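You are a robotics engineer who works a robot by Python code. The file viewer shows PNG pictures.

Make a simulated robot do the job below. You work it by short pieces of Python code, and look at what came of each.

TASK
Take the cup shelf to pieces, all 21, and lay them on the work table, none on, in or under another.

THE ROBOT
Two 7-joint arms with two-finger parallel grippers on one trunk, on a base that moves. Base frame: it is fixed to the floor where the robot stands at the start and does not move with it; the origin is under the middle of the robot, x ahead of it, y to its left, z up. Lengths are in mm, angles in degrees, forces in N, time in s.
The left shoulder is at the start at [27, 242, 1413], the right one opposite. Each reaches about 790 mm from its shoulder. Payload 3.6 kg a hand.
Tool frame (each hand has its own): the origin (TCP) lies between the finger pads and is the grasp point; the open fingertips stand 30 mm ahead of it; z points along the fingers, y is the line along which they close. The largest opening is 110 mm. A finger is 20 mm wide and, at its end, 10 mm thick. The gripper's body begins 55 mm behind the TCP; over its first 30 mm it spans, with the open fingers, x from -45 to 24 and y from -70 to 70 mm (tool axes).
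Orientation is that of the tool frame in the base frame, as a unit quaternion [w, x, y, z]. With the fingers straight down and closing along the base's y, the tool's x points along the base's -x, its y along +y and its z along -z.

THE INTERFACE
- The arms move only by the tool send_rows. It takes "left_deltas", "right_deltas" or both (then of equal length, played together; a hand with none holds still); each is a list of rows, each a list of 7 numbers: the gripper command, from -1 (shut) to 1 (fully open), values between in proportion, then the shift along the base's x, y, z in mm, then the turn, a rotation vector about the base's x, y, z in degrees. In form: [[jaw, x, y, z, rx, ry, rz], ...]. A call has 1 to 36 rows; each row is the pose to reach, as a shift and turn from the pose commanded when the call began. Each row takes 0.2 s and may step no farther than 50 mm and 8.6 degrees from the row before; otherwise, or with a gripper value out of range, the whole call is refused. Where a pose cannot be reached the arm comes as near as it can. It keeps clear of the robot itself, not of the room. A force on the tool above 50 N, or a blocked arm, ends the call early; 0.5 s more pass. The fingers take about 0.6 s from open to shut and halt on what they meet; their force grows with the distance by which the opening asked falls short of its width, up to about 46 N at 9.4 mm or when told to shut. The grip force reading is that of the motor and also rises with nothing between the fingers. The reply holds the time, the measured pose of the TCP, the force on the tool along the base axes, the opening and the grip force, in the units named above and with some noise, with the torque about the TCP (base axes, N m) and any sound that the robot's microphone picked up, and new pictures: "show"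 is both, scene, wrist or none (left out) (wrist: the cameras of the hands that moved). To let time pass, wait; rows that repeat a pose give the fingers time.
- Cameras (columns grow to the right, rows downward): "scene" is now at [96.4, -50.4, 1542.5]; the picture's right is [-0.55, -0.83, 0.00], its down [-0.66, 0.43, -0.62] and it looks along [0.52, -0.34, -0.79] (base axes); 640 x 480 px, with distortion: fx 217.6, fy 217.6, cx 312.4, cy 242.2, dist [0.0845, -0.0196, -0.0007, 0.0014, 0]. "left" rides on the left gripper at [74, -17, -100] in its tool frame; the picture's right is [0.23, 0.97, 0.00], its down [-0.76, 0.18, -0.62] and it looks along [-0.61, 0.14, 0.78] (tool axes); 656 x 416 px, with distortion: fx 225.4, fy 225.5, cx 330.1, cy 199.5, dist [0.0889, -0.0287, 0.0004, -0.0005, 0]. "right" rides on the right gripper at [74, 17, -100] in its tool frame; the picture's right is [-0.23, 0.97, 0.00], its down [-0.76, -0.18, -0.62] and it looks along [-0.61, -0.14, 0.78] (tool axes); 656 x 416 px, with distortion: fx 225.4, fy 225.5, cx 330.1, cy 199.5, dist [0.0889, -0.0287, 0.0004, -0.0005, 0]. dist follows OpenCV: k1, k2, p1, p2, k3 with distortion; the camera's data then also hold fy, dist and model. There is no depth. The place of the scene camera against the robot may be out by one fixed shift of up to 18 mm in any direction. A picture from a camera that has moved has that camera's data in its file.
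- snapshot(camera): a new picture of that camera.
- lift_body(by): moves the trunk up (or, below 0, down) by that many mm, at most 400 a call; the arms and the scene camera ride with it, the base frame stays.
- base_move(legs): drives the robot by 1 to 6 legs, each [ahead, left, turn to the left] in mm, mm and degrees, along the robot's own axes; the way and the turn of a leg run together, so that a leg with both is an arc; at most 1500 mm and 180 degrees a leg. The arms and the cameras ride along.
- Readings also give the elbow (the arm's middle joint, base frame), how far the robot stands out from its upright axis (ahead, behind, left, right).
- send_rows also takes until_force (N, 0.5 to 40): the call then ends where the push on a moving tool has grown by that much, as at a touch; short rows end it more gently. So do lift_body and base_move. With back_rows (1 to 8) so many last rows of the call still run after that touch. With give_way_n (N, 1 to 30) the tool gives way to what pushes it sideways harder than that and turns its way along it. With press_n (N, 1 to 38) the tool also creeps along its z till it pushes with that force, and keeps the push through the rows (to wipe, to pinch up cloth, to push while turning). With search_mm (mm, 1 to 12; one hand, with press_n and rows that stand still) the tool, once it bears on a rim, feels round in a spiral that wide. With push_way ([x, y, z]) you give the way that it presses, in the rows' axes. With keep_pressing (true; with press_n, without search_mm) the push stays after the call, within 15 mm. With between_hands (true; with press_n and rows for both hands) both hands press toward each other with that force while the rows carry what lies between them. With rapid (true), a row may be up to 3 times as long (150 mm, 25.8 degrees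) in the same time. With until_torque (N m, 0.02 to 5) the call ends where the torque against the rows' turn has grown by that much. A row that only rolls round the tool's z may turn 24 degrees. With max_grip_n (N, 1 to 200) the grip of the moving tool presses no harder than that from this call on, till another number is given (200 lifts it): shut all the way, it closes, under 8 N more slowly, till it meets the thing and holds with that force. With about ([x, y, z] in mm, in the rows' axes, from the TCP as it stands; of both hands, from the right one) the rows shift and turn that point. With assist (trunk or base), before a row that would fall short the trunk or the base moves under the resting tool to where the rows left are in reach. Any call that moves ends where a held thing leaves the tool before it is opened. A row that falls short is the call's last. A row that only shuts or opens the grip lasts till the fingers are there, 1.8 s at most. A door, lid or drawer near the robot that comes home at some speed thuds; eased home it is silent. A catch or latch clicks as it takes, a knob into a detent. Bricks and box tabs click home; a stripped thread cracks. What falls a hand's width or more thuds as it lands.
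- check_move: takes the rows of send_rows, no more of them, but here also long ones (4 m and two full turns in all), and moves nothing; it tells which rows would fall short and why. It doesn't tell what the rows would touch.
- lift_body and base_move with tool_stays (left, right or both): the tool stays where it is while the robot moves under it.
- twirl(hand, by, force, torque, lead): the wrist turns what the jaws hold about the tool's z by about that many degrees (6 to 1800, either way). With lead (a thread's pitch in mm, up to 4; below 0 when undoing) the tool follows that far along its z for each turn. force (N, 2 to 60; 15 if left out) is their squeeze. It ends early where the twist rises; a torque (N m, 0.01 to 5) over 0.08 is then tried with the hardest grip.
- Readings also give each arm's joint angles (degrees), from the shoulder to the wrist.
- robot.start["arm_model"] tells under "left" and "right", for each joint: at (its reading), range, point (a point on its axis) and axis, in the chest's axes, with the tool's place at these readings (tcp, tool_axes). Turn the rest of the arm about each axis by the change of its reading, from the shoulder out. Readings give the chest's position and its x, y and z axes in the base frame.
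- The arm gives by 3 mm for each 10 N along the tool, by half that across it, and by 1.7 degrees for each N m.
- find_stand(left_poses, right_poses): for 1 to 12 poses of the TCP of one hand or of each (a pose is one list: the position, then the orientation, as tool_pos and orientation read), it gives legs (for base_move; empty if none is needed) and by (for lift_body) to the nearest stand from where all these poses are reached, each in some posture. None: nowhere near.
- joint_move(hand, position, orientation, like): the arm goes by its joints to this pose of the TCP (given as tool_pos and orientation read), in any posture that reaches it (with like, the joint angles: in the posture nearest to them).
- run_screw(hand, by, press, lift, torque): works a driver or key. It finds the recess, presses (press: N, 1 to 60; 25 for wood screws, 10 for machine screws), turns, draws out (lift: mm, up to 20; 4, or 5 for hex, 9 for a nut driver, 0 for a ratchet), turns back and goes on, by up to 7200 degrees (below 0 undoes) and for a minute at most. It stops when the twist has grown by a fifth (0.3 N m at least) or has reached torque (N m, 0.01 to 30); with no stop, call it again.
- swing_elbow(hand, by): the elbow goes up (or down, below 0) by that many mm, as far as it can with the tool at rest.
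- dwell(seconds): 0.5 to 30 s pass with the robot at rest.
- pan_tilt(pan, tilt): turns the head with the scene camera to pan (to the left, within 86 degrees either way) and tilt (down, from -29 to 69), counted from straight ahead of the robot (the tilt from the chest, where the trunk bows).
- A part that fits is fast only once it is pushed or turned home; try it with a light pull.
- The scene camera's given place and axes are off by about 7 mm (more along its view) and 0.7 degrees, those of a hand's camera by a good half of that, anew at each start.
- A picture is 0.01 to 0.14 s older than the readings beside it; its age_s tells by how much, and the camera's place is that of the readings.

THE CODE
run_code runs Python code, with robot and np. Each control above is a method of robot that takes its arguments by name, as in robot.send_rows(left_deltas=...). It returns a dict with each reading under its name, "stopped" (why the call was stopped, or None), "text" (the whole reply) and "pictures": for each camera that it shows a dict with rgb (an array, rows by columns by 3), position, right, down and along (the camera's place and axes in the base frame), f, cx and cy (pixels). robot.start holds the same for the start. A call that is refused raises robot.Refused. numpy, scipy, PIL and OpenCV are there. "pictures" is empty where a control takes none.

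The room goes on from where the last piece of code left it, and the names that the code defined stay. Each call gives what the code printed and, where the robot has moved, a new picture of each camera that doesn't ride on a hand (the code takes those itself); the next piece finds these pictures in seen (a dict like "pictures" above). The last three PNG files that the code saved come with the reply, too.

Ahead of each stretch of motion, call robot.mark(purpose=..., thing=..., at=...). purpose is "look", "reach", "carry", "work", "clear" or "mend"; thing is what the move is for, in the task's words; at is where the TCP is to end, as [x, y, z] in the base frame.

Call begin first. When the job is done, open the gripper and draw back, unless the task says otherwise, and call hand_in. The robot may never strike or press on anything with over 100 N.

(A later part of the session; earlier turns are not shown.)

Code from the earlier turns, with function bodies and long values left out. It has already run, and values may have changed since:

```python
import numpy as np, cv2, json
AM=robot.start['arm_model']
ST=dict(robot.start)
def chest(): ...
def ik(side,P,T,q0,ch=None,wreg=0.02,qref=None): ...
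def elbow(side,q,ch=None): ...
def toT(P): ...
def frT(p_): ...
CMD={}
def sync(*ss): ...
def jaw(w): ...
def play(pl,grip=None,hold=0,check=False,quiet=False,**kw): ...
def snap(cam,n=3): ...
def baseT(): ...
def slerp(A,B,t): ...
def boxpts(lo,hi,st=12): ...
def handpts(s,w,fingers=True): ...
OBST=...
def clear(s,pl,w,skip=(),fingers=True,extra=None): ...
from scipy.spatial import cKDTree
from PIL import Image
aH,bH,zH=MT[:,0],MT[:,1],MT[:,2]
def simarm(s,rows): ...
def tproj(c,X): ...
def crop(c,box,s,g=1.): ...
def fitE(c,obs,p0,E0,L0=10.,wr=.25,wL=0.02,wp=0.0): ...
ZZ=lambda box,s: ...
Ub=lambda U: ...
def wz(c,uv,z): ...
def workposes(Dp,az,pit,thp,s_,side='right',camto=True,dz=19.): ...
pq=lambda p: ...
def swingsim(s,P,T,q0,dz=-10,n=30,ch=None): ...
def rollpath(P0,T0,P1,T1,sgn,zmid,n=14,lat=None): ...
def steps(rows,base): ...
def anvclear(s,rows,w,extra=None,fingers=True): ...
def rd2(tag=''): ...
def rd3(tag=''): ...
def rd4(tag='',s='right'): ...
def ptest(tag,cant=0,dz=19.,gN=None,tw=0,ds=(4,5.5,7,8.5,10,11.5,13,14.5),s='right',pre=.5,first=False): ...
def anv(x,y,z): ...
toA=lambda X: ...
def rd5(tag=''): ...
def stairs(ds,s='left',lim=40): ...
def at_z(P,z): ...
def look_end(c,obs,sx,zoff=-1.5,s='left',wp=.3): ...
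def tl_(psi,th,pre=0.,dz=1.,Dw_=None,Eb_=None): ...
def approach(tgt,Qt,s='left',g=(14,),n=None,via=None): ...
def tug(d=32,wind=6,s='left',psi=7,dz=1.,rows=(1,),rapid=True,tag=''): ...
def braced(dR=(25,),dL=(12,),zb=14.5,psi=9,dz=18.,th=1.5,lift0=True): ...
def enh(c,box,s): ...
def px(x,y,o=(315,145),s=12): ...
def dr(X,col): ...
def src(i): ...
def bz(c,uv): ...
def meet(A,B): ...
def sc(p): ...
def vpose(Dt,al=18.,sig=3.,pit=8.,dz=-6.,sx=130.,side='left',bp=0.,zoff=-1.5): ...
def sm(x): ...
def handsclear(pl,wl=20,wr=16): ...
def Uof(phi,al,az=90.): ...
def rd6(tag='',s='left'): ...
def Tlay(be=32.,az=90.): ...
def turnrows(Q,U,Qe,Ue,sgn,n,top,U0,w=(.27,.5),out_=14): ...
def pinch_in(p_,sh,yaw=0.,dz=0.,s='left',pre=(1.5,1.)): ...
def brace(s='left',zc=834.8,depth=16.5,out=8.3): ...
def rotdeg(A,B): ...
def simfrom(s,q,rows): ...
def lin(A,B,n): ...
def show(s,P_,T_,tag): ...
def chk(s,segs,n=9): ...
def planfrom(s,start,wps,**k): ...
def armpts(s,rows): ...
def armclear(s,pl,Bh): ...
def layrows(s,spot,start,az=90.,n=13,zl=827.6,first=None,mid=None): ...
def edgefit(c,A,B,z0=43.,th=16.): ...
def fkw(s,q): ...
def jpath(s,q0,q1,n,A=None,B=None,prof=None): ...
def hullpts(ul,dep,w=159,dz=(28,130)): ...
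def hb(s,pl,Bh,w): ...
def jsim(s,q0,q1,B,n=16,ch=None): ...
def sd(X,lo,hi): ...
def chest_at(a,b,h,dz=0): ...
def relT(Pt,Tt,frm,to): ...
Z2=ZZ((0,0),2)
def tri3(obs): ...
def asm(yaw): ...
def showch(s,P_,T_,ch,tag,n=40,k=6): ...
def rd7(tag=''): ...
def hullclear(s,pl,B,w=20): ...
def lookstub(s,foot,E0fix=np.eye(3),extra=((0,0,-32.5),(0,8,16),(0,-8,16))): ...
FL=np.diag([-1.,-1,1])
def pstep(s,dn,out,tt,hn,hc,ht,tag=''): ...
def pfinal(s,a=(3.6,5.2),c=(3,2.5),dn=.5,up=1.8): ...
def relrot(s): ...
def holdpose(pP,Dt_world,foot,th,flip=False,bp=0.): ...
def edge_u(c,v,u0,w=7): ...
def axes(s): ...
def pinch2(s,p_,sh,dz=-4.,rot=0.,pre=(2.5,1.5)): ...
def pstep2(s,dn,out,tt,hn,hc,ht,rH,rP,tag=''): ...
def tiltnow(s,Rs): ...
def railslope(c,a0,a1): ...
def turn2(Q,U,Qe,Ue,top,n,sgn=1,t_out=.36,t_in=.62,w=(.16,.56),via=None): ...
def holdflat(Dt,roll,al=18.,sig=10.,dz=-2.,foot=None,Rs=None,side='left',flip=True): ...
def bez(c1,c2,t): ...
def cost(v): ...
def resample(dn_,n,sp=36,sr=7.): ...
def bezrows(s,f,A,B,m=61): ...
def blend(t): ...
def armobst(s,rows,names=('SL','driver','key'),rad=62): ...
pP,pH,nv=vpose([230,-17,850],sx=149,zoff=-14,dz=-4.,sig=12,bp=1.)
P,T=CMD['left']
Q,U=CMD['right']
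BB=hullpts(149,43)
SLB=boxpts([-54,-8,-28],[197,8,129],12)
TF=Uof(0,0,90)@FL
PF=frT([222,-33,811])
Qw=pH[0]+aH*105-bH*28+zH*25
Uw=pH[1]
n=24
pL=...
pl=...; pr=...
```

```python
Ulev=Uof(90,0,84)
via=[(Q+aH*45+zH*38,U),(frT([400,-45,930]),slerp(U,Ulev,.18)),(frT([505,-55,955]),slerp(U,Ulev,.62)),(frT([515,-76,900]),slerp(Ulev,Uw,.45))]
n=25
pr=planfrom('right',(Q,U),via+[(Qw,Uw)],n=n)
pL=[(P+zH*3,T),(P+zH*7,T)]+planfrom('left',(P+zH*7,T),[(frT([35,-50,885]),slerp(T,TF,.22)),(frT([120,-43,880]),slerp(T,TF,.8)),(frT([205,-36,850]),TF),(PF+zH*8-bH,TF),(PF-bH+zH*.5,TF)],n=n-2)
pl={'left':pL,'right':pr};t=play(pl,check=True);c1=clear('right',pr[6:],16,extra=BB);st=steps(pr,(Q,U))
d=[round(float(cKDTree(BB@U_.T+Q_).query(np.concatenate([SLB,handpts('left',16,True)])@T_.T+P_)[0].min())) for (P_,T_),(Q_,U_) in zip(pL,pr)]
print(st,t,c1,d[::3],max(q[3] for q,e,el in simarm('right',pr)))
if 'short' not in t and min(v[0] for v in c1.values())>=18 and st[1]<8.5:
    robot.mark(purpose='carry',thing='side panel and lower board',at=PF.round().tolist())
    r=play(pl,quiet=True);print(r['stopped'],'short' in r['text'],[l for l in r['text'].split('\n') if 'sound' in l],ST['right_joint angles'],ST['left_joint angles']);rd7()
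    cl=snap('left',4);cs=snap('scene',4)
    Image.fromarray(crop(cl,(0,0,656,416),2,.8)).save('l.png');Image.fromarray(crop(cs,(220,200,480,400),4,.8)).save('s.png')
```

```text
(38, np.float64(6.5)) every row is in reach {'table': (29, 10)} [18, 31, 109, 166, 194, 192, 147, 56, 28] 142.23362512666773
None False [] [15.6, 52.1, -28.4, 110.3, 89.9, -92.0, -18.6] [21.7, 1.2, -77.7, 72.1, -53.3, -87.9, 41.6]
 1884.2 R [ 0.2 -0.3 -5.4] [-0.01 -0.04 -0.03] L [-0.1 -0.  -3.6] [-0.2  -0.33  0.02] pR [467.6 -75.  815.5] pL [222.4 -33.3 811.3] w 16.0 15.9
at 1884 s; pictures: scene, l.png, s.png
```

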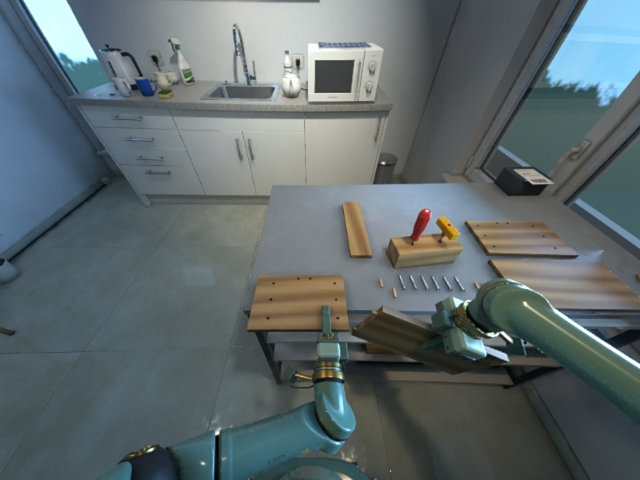

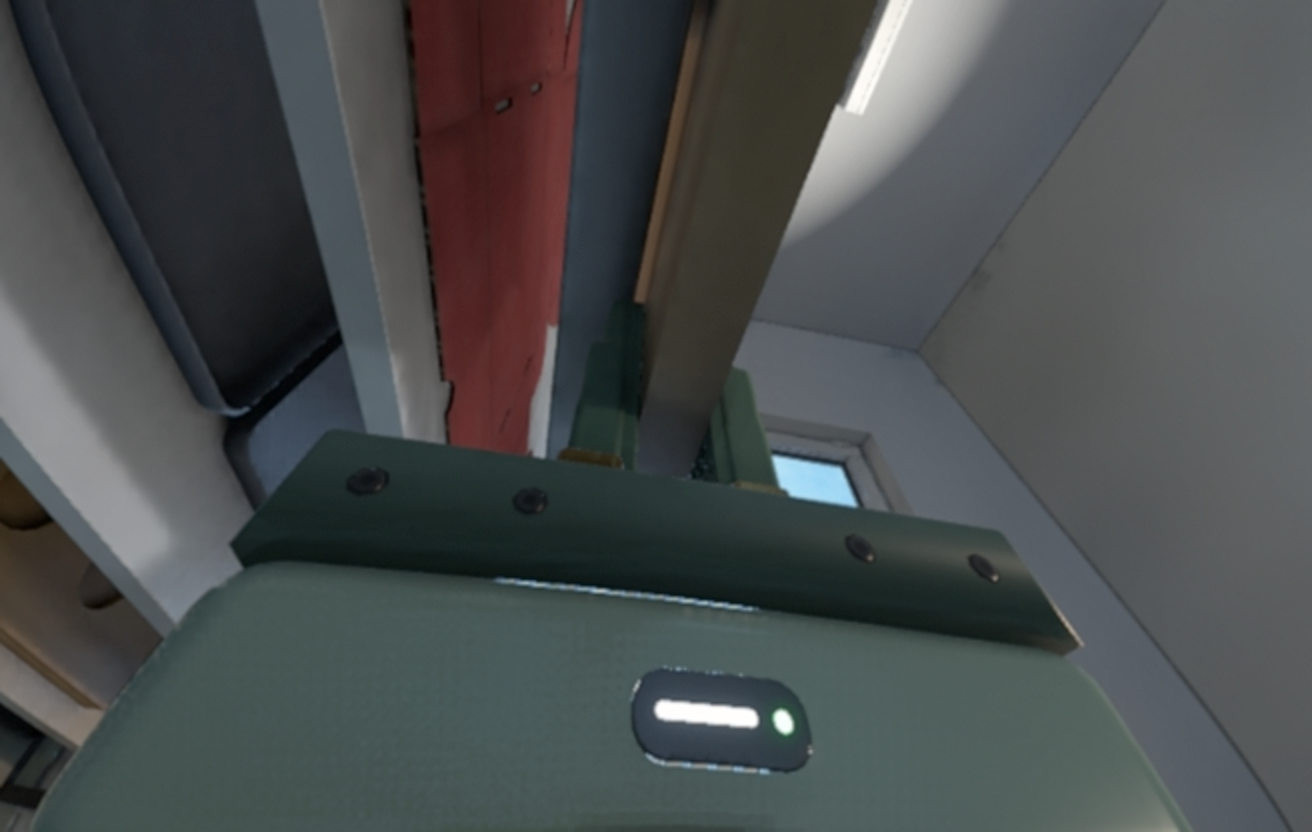

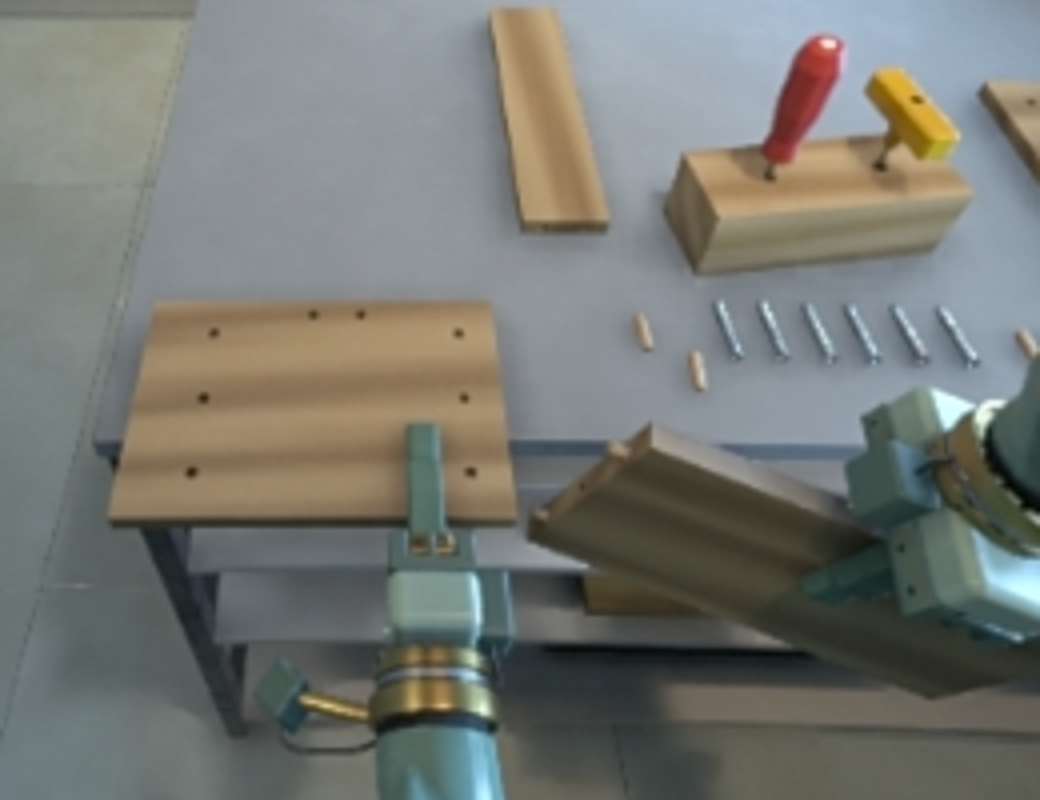

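```python
Z4=ZZ((220,200),4)
print([(wz(cs,Z4(*u),z)+[6.5,6,0]).round(1).tolist() for u,z in(((157,301),819),((490,302),819),((515,516),819),((111,516),819),((95,441),801),((560,440),801),((750,441),801),((200,0),801))])
print([(wz(cs,Z4(*u),z)+[6.5,6,0]).round(1).tolist() for u,z in(((643,331),805),((697,371),805),((520,222),817),((607,222),817),((722,302),805))])
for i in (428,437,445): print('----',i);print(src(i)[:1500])
```

```text
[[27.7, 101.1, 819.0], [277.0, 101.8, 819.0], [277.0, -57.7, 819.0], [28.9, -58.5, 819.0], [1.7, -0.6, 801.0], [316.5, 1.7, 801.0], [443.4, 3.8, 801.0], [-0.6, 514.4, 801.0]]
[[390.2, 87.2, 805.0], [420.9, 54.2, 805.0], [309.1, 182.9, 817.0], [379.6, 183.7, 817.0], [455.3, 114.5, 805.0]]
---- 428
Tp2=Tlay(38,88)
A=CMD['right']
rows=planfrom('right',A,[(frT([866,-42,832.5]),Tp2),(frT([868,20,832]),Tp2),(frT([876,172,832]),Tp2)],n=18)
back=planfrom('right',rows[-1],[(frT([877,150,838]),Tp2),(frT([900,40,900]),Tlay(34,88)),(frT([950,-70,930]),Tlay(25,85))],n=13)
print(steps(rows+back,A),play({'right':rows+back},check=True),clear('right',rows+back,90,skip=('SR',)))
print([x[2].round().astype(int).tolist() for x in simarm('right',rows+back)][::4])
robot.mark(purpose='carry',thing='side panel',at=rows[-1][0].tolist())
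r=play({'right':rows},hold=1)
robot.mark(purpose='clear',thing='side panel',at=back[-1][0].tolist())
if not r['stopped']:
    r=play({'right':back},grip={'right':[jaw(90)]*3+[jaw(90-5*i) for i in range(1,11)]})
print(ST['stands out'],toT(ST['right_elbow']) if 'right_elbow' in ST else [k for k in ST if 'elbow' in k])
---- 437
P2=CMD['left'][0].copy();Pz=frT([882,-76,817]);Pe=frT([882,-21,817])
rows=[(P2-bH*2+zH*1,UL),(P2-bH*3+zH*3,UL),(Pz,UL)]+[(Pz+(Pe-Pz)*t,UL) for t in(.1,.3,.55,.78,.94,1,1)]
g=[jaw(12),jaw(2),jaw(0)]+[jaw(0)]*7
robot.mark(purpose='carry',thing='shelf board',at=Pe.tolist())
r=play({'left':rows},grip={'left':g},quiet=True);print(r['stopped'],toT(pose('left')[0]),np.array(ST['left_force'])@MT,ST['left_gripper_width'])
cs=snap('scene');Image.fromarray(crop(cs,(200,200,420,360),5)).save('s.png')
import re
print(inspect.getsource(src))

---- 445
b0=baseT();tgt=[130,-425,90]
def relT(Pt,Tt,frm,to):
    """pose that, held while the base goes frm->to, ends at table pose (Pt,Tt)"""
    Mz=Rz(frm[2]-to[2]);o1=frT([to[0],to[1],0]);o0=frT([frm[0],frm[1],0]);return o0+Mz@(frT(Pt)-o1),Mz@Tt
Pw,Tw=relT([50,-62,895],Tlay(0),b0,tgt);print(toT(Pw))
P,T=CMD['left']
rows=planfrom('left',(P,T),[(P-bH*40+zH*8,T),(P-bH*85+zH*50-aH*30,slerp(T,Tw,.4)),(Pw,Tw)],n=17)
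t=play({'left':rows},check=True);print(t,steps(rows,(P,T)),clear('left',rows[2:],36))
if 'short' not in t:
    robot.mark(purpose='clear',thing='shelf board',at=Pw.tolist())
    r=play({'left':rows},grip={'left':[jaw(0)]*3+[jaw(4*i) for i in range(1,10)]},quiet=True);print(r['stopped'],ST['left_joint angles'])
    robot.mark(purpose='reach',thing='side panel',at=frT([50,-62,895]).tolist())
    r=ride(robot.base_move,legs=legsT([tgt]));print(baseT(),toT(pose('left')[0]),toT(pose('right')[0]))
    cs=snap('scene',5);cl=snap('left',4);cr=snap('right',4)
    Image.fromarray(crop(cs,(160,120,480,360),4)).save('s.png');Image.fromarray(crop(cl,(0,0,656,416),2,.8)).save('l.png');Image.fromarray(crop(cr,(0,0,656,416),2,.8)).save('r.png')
at 1884 s; pictures: none, as the robot has not moved
```

```python
for sp,az in(((338,58),90),((338,58),78),((364,58),90),((364,58),75)):
    q,e=ik('left',frT([*sp,828]),Tlay(32,az),np.array([39,11,-92,91,-26,-90,17.]));print(sp,az,q.round(),round(e,1),toT(elbow('left',q)).round())
P,T=CMD['left']
P0=P-zH*2.4
rows=[(P-zH*1.5,T),(P0,T),(P0,T),(P0,T)];g=[-1,-1,jaw(20),jaw(26)]
Pb=frT([152,-99,817]);Pe=frT([152,-28.5,817])
back=planfrom('left',(P0,T),[(P0-bH*58,T),(frT([195,-104,813]),T),(Pb,T)],n=10)
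gb=[jaw(28)]*5+[jaw(24),jaw(14),jaw(4),jaw(0),jaw(0)]
push=[(Pb+(Pe-Pb)*t,T) for t in(.06,.16,.33,.53,.73,.89,.98,1)]
print([toT(p).round().tolist() for p,_ in back],play({'left':rows+back+push},check=True),hullclear('left',{'left':back,'right':[CMD['right']]*10},BB,28))
robot.mark(purpose='carry',thing='side panel',at=P0.round().tolist())
r=play({'left':rows},grip={'left':g},quiet=True);print(r['stopped'],[l for l in r['text'].split('\n') if 'sound' in l]);rd7()
cl=snap('left',3);Image.fromarray(crop(cl,(200,0,480,260),4,.7)).save('l.png')
```

```text
(338, 58) 90 [ 54. -20. -93.  49.  13. -83. -60.] 0.0 [  78. -190. 1023.]
(338, 58) 78 [  60.  -13. -102.   60.   18.  -75.  -62.] 0.0 [  42. -160. 1036.]
(364, 58) 90 [ 52. -22. -90.  47.   9. -79. -63.] 11.0 [  90. -198. 1023.]
(364, 58) 75 [  60.  -17. -103.   54.   16.  -70.  -65.] 0.0 [  64. -167. 1040.]
[[222.0, -38.0, 809.0], [222.0, -50.0, 809.0], [222.0, -67.0, 809.0], [222.0, -83.0, 809.0], [215.0, -95.0, 810.0], [200.0, -101.0, 812.0], [184.0, -103.0, 814.0], [168.0, -101.0, 815.0], [156.0, -99.0, 817.0], [152.0, -99.0, 817.0]] every row is in reach [57, 62, 62, 64, 74, 90, 106, 121, 132, 136]
None []
 1885.3 R [ 0.6  0.1 -5.6] [ 0.03 -0.07 -0.01] L [0.6 0.9 0.1] [-0.02 -0.01  0.02] pR [468.  -75.  815.3] pL [221.8 -34.9 810. ] w 26.3 15.9
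at 1885 s; pictures: scene, l.png
```

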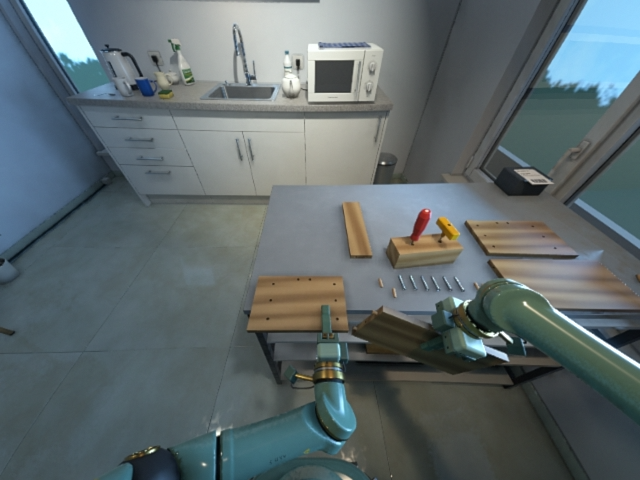

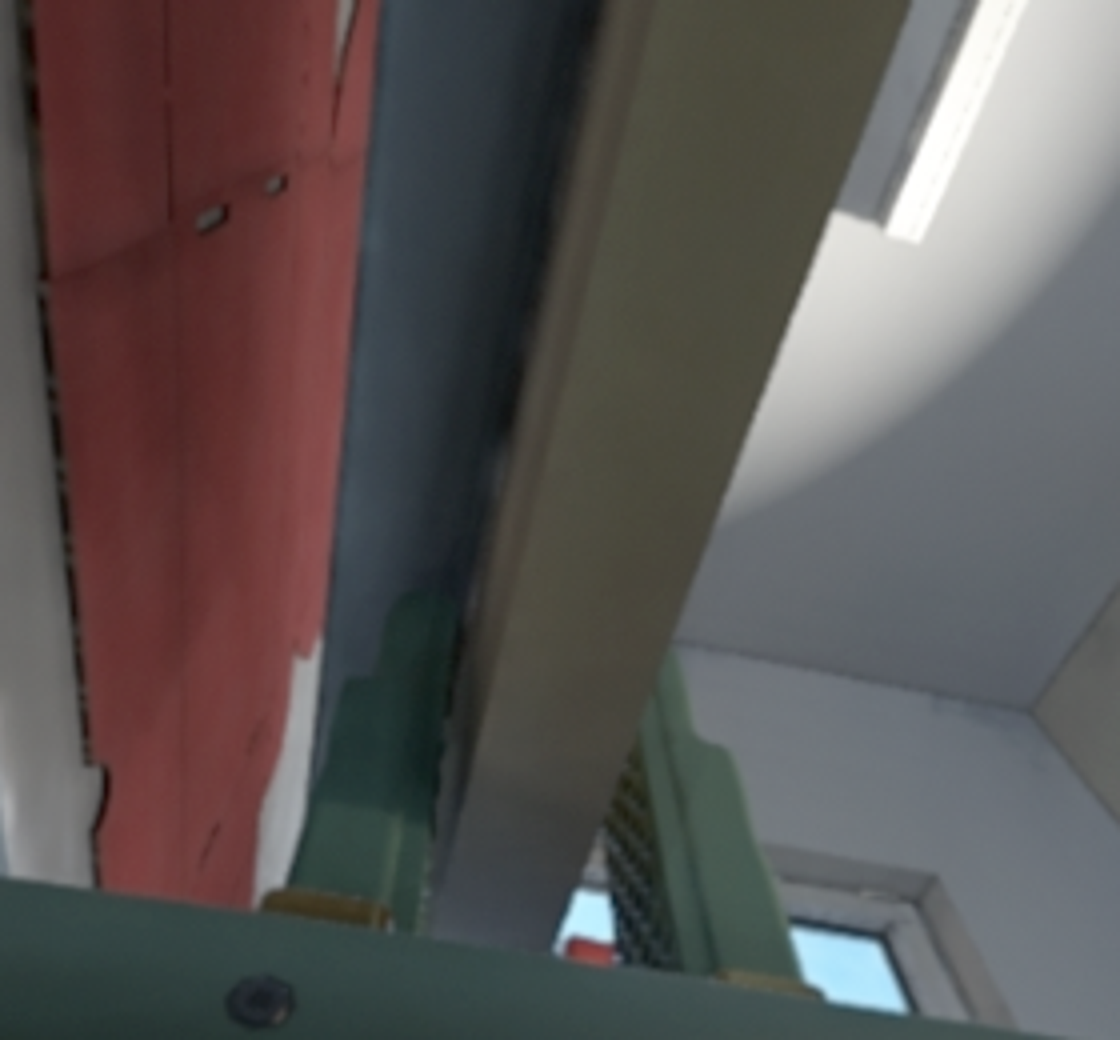

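```python
Pb=frT([152,-100,817]);Pe=frT([152,-28.5,817])
back=planfrom('left',(P0,T),[(P0-bH*63,T),(frT([195,-106,813]),T),(Pb,T)],n=10)
push=[(Pb+(Pe-Pb)*t,T) for t in(.06,.16,.33,.53,.73,.89,.98,1)]
robot.mark(purpose='clear',thing='side panel',at=Pb.round().tolist())
r=play({'left':back},grip={'left':gb},quiet=True);print(r['stopped']);rd7()
if not r['stopped']:
    robot.mark(purpose='work',thing='side panel',at=Pe.round().tolist())
    r=play({'left':push},grip={'left':[jaw(0)]*8},quiet=True);print(r['stopped']);rd7()
cs=snap('scene',5);Image.fromarray(crop(cs,(220,200,480,400),4,.8)).save('s.png')
cr=snap('right',5);Image.fromarray(crop(cr,(0,0,656,416),2,.7)).save('r.png')
```

```text
None
 1887.8 R [ 0.7 -1.1 -5.8] [-0.05 -0.07  0.  ] L [-0.8  0.3 -0.1] [-0.03 -0.03 -0.02] pR [467.9 -74.9 815.5] pL [ 152.4 -100.5  819.3] w 0.2 15.9
None
 1889.6 R [-0.3  0.2 -5.5] [ 0.   -0.04 -0.01] L [-0.1  0.1  0.5] [0.   0.02 0.  ] pR [467.9 -74.9 815.5] pL [150.7 -27.6 818.1] w 0.2 15.9
at 1890 s; pictures: scene, s.png, r.png
```

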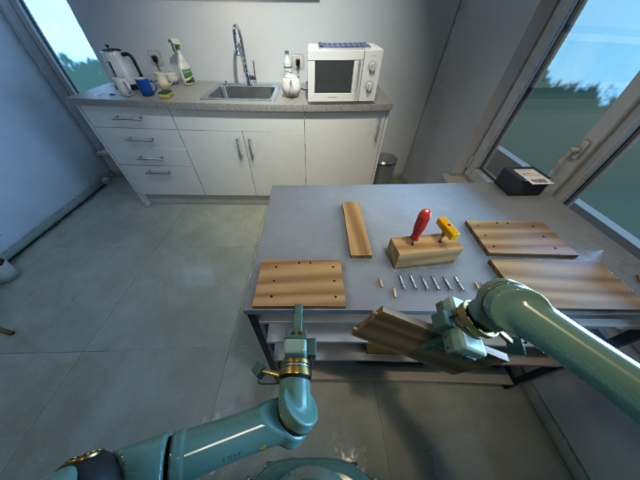

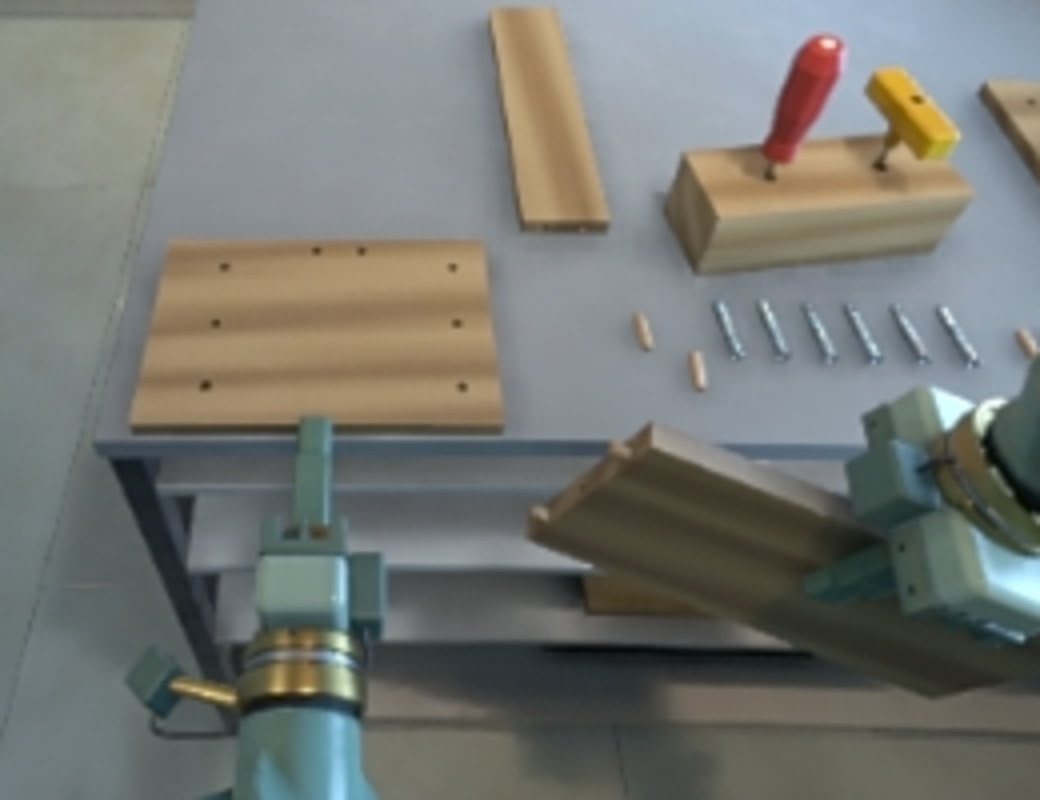

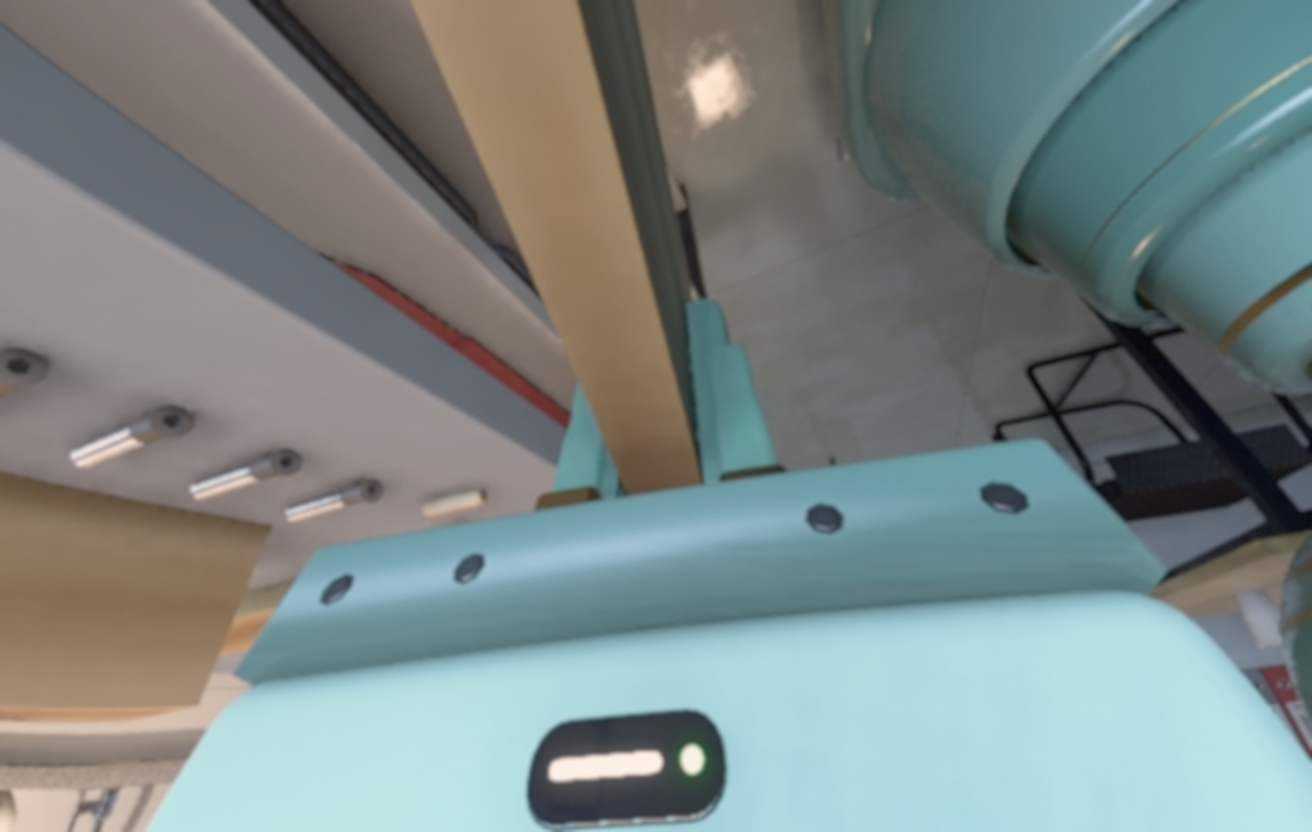

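```python
print([(wz(cs,Z4(*u),z)+[6.5,6,0]).round(1).tolist() for u,z in(((132,424),817),((503,424),817),((171,241),817),((484,242),817),((95,441),801),((560,440),801))])
print(edgefit(cr,[Z2(415,2),Z2(510,235),Z2(620,490)],[Z2(581,2),Z2(640,240),Z2(697,480)],z0=-43.))
OBST['SLflat']=([27,3,801],[278,162,817])
P,T=CMD['left'];Q,U=CMD['right']
pP,pH,nv=vpose([232,-16,850],sx=149,zoff=-14,dz=-4.,sig=12,bp=1.);Pp=pP[0]+nv*17
n=13
pL=planfrom('left',(P,T),[(P-bH*14+zH*16,T),(Pp+nv*28-bH*14+zH*4,slerp(T,pP[1],.8)),(Pp,pP[1])],n=n)
pr=planfrom('right',(Q,U),[(pH[0]+aH*30-bH*6+zH*6,pH[1]),pH],n=n-2);pr+=pr[-1:]*2
pl={'left':pL,'right':pr}
print(steps(pL,(P,T)),play(pl,check=True),clear('left',pL[1:],14),clear('right',pr,16,extra=BB),hullclear('left',pl,BB,20),min(handsclear(pl)))
print(simarm('right',pr)[-1][0].round(),simarm('left',pL)[-1][0].round())
```

```text
[[28.7, 2.7, 817.0], [276.6, 3.9, 817.0], [28.0, 160.3, 817.0], [278.0, 161.2, 817.0], [1.8, -0.9, 801.0], [316.5, 1.4, 801.0]]
-47.0 x [83. 62. 12.] y [-6.1 -7.  -7.5] [8.6 8.5 7.6] th [14.8 15.5 15.1] mid [1.2 0.7 0. ]
-43.0 x [84. 61.  7.] y [-7.6 -8.6 -9.1] [8.2 8.  7. ] th [15.8 16.6 16.1] mid [ 0.3 -0.3 -1. ]
-39.0 x [84. 60.  2.] y [ -9.1 -10.2 -10.7] [7.7 7.5 6.5] th [16.9 17.7 17.2] mid [-0.7 -1.3 -2.1]
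-1.1587726083649832
(13, np.float64(2.6)) every row is in reach {'SLflat': (9, 0), 'table': (10, 0), 'shelves': (33, 0)} {'table': (5, 12), 'SLflat': (9, 12), 'shelves': (11, 10), 'dowel2': (38, 10)} [107, 105, 104, 97, 89, 81, 74, 59, 45, 32, 19, 13, 11] 89
[ 25.  35. -39. 102.  80. -97. -10.] [ 31.  13. -81.  93. -35. -80.   7.]
at 1890 s; pictures: scene
```

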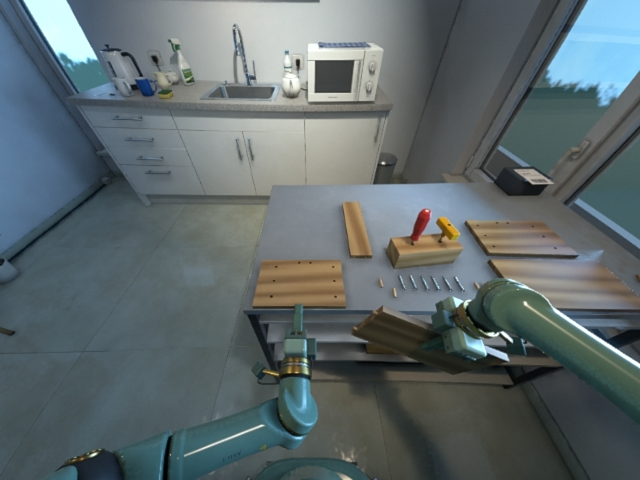

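```python
pP,pH,nv=vpose([232,-15.5,850],sx=149,zoff=-14,dz=-4.,sig=12,bp=2.5);Pp=pP[0]+nv*17
pL=planfrom('left',(P,T),[(P-bH*14+zH*16,T),(Pp+nv*28-bH*14+zH*4,slerp(T,pP[1],.8)),(Pp,pP[1])],n=11)
pr=planfrom('right',(Q,U),[(pH[0]+aH*30-bH*6+zH*6,pH[1]),pH],n=10);pr+=pr[-1:]
pl={'left':pL,'right':pr};t=play(pl,check=True);c1=clear('right',pr,16,extra=BB);print(t,c1)
if 'short' not in t and c1['table'][0]>=6:
    robot.mark(purpose='reach',thing='dowel in the lower board',at=Pp.round().tolist())
    r=play(pl,grip={'left':[jaw(0),jaw(0),jaw(3),jaw(8),jaw(13),jaw(17),jaw(20)]},hold=1,quiet=True);print(r['stopped'],'short' in r['text'],ST['right_joint angles'],ST['left_joint angles']);rd7()
    FOOT=np.array([-149.,0,-14.])
    cL,pk,E0,Z7=lookstub('left',FOOT,FL,extra=((0,0,-29.5),(0,8,-29.5),(0,-8,-29.5),(0,0,50)))
    cs=snap('scene',4);Image.fromarray(crop(cs,(240,240,440,380),6,.7)).save('s.png')
```

```text
every row is in reach {'table': (6, 9), 'SLflat': (10, 10), 'shelves': (14, 10), 'dowel2': (36, 10)}
None False [26.4, 35.8, -39.9, 102.6, 82.3, -97.5, -9.3] [30.6, 12.9, -80.5, 93.7, -35.0, -80.5, 6.8]
 1892.3 R [ 0.2  0.5 -4.9] [ 0.03 -0.06  0.04] L [-0.1  0.1  0.5] [-0.02  0.   -0.01] pR [366.  -45.9 791.4] pL [207.6  -5.2 858.6] w 20.4 15.9
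pk [-27.2  -0.1  -5.4]
(0, 0, 0) [1052.  641.]
(10, 0, 0) [1075.  564.]
(0, 0, -29.5) [1363.  717.]
(0, 8, -29.5) [1362.  654.]
(0, -8, -29.5) [1365.  786.]
(0, 0, 50) [504. 511.]
at 1892 s; pictures: scene, a.png, s.png
```

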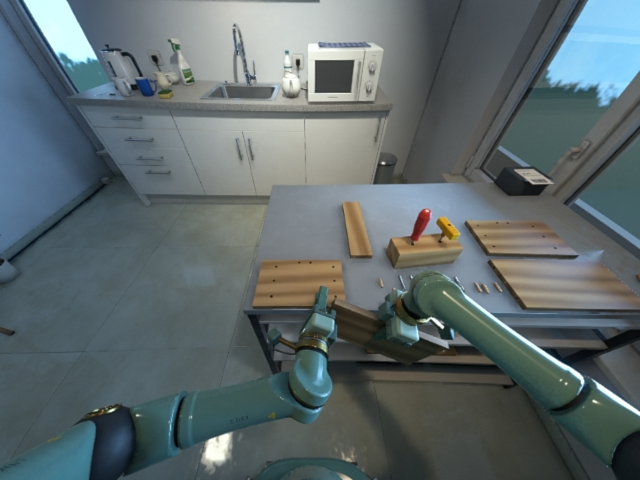

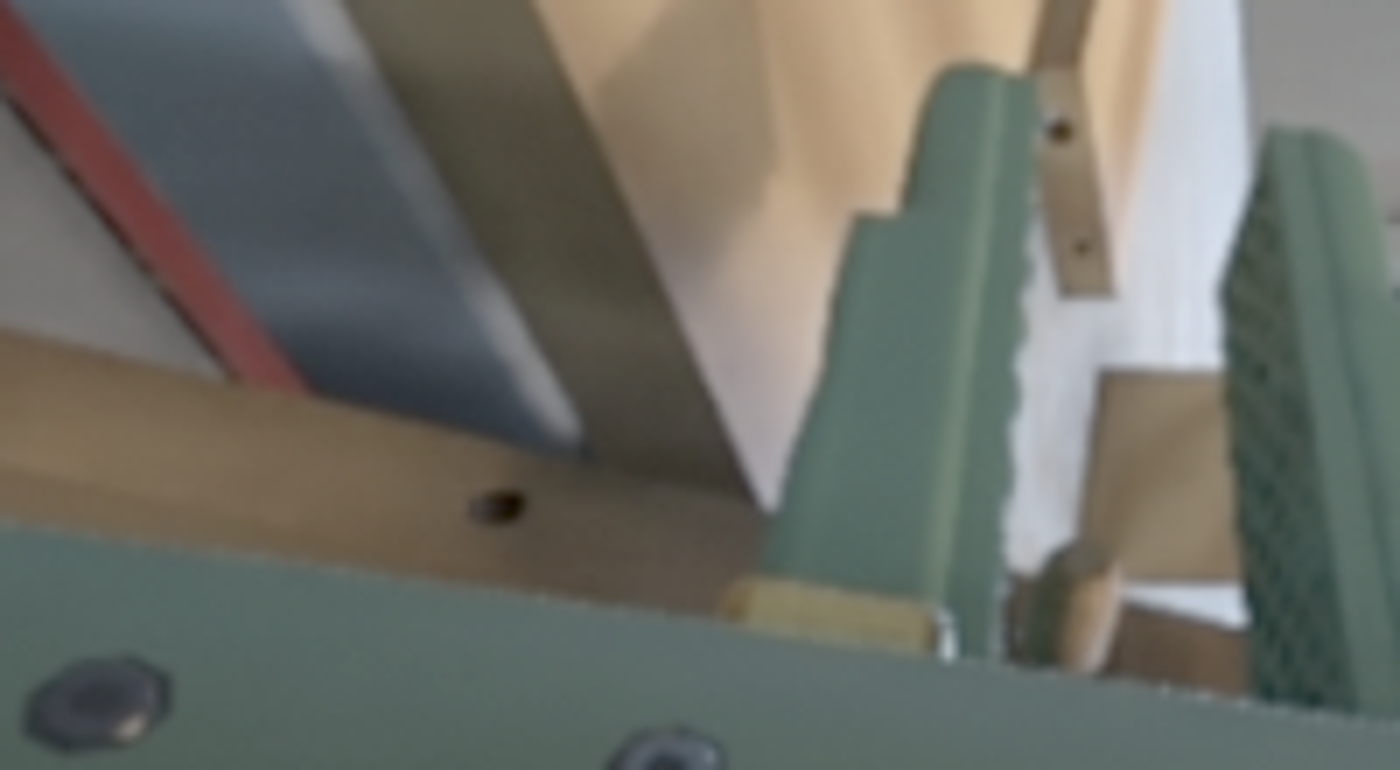

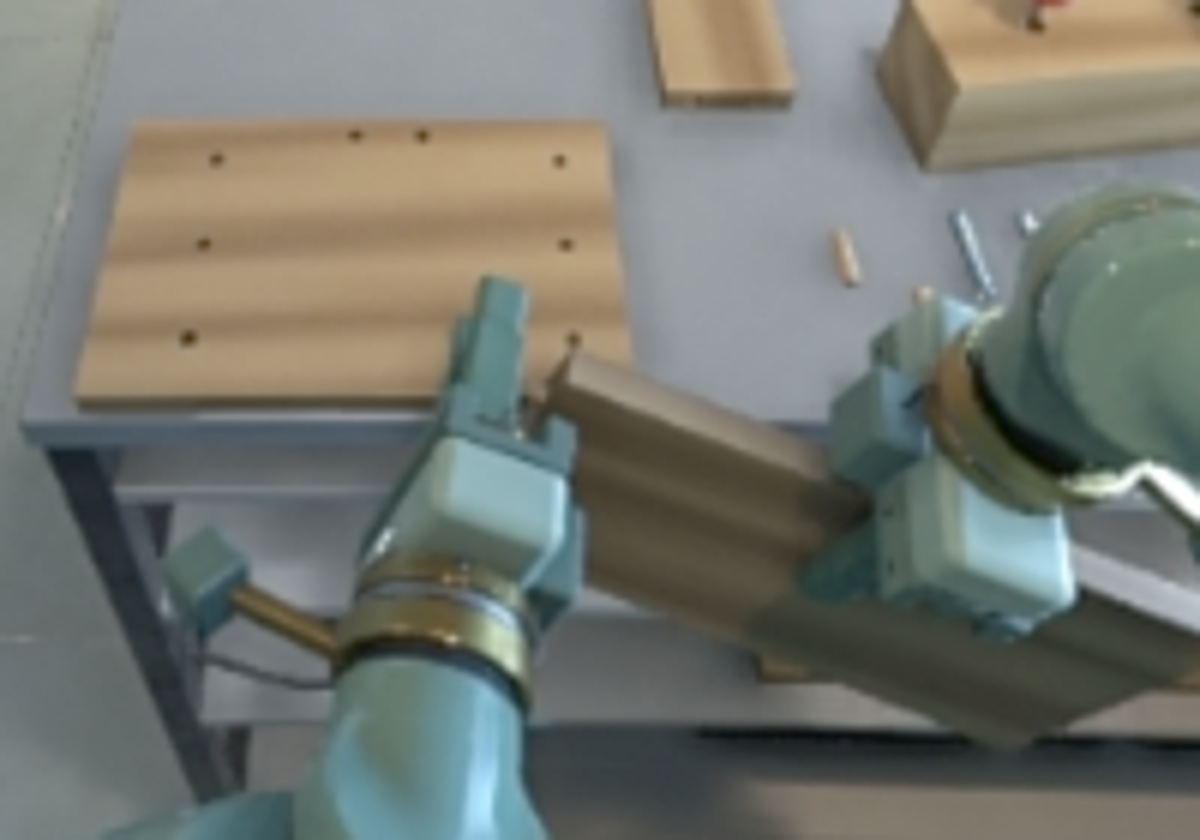

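```python
im=crop(cL,(305,205,345,245),24,.5);Image.fromarray(im).save('a.png')
for z in (-10,20,50,80,100):
    print(z,[((tproj(cL,np.array([pk+E0@np.array([0,y,z],float)]))[0]+.5-[170,140])*7).round().tolist() for y in(8,-8)])
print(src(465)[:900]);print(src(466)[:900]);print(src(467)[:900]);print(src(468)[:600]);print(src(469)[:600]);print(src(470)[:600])
```

```text
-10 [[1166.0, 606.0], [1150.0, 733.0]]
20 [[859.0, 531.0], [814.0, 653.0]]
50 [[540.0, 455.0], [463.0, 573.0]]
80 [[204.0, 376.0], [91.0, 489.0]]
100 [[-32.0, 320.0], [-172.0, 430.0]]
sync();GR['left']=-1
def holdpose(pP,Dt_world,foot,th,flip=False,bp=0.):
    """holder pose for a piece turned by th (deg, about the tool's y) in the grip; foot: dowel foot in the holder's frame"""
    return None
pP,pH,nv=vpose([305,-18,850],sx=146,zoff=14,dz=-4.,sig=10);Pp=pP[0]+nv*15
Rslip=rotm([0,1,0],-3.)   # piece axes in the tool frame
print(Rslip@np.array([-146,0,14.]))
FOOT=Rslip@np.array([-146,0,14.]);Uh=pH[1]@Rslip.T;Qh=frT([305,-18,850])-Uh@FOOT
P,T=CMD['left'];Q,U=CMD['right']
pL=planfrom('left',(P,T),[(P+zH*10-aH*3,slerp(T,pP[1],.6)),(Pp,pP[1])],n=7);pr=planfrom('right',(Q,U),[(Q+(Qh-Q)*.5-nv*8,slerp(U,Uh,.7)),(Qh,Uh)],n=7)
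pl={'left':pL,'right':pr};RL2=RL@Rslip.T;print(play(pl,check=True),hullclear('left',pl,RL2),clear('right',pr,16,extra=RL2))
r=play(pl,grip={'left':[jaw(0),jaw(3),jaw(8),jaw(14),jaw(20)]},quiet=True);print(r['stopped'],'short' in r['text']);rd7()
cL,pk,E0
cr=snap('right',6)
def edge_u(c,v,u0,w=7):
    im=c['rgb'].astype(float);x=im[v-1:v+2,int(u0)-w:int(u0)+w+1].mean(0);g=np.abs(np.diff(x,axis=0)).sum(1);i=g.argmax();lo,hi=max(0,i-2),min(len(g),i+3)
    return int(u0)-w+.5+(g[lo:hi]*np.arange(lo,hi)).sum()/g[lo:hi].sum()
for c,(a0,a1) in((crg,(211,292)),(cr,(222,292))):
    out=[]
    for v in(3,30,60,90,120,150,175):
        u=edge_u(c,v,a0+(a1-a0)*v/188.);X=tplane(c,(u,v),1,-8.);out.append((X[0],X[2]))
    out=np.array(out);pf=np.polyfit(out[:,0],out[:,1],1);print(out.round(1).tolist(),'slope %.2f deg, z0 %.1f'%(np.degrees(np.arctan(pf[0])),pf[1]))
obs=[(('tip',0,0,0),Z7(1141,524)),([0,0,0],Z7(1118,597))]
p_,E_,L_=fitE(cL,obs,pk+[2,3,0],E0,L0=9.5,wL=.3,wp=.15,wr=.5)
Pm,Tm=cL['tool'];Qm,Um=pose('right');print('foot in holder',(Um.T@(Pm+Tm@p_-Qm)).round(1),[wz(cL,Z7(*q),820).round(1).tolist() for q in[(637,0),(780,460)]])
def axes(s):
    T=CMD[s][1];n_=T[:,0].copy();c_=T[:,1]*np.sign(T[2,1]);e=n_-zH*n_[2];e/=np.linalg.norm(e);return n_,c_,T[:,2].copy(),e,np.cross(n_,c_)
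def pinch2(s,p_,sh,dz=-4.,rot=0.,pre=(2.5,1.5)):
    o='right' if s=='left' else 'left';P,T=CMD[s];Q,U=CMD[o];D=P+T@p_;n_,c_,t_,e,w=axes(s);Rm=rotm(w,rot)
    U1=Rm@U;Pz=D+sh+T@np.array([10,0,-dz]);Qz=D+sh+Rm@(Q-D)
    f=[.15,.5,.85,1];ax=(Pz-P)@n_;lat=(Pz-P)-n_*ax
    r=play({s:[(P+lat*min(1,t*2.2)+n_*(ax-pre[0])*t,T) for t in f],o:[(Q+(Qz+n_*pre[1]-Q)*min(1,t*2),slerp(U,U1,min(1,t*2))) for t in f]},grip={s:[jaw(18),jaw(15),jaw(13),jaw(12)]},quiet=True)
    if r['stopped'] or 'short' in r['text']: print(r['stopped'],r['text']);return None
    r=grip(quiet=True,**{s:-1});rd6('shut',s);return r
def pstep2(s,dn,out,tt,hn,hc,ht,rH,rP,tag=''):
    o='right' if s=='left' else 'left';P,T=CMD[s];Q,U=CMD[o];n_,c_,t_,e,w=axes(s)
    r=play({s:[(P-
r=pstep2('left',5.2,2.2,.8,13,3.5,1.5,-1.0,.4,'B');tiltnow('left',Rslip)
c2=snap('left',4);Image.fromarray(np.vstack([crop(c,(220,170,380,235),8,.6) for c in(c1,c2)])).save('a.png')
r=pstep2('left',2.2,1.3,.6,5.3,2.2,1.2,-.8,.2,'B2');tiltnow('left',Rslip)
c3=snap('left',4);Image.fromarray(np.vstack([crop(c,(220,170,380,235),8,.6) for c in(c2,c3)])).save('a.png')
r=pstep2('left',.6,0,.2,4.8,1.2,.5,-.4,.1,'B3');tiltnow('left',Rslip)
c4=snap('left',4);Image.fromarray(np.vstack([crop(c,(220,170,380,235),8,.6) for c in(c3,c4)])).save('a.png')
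at 1892 s; pictures: a.png
```

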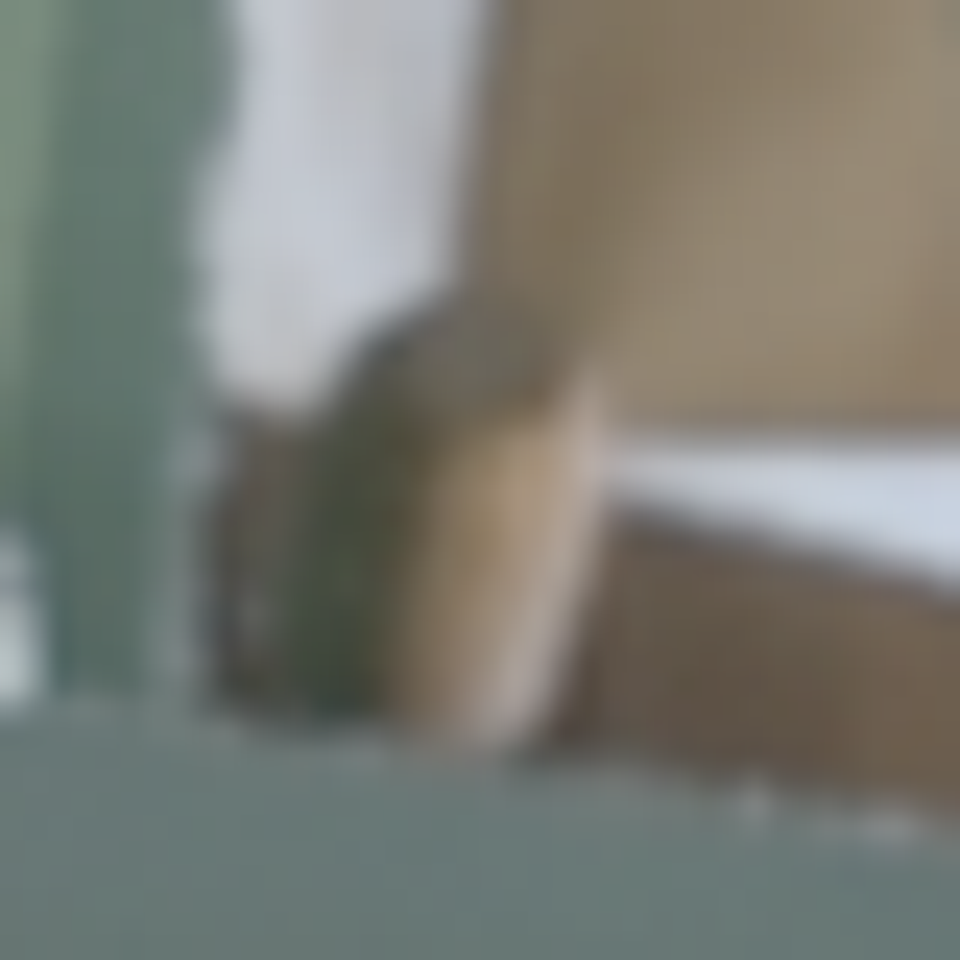

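```python
obs=[(('tip',0,0,0),Z7(1084,556)),([0,0,0],Z7(1063,645)),([0,0,49.5],Z7(498,508))]
p_,E_,L_=fitE(cL,obs,pk+[0,2,0],E0,L0=10.5,wL=.3,wp=.15,wr=.5)
Pm,Tm=cL['tool'];print('foot',toT(Pm+Tm@p_).round(1),'panel edge',[wz(cL,Z7(*q),z).round(1).tolist() for q,z in[((535,2),817),((535,2),820),((750,485),817),((750,485),820)]])
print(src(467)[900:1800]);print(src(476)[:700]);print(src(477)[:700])
print([ (tproj(cL,np.array([x]))[0]+.5-[170,140])*7 for x in ([10,-10.2,30.],[10,10.2,30.],[-10,10.2,30.])])
```

```text
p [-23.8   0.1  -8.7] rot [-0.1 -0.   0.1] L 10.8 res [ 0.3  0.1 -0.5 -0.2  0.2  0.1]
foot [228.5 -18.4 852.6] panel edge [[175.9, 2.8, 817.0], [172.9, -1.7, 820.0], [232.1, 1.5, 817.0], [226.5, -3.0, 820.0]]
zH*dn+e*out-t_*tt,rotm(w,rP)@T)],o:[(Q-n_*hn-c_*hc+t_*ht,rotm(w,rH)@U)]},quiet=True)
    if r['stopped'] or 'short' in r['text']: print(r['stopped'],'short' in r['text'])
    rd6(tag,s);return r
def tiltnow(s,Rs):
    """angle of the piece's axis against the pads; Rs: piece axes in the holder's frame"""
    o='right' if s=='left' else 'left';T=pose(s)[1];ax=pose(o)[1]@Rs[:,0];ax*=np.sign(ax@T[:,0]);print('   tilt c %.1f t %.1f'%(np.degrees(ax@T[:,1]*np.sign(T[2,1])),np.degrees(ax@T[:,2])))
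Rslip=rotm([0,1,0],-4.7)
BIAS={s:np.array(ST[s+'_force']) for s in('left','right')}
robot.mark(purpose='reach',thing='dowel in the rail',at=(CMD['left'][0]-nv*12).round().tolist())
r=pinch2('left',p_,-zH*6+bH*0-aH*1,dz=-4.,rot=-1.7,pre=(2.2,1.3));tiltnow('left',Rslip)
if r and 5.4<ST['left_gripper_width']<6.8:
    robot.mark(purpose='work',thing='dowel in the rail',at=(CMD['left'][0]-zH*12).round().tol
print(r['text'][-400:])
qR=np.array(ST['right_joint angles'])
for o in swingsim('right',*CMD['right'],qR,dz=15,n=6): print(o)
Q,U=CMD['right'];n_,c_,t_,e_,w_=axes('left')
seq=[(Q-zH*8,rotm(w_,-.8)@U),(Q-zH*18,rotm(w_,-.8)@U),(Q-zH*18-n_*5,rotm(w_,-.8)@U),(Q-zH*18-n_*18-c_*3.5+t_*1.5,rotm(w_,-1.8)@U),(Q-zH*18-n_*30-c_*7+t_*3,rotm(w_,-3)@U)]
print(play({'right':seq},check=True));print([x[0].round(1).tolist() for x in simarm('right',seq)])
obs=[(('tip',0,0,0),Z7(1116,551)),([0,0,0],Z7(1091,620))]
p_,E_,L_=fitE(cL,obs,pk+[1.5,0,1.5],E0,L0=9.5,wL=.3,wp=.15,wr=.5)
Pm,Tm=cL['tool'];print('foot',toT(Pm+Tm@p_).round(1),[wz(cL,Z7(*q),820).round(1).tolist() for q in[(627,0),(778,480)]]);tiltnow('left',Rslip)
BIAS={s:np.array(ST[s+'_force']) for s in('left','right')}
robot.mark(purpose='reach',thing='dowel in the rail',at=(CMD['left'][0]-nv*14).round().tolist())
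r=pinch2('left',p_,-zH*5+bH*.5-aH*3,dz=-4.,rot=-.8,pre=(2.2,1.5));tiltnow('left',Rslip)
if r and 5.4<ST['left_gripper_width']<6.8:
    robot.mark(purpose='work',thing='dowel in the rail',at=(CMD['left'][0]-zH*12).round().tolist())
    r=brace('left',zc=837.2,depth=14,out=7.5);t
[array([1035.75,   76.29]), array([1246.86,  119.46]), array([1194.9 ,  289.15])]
at 1892 s; pictures: none, as the robot has not moved
```

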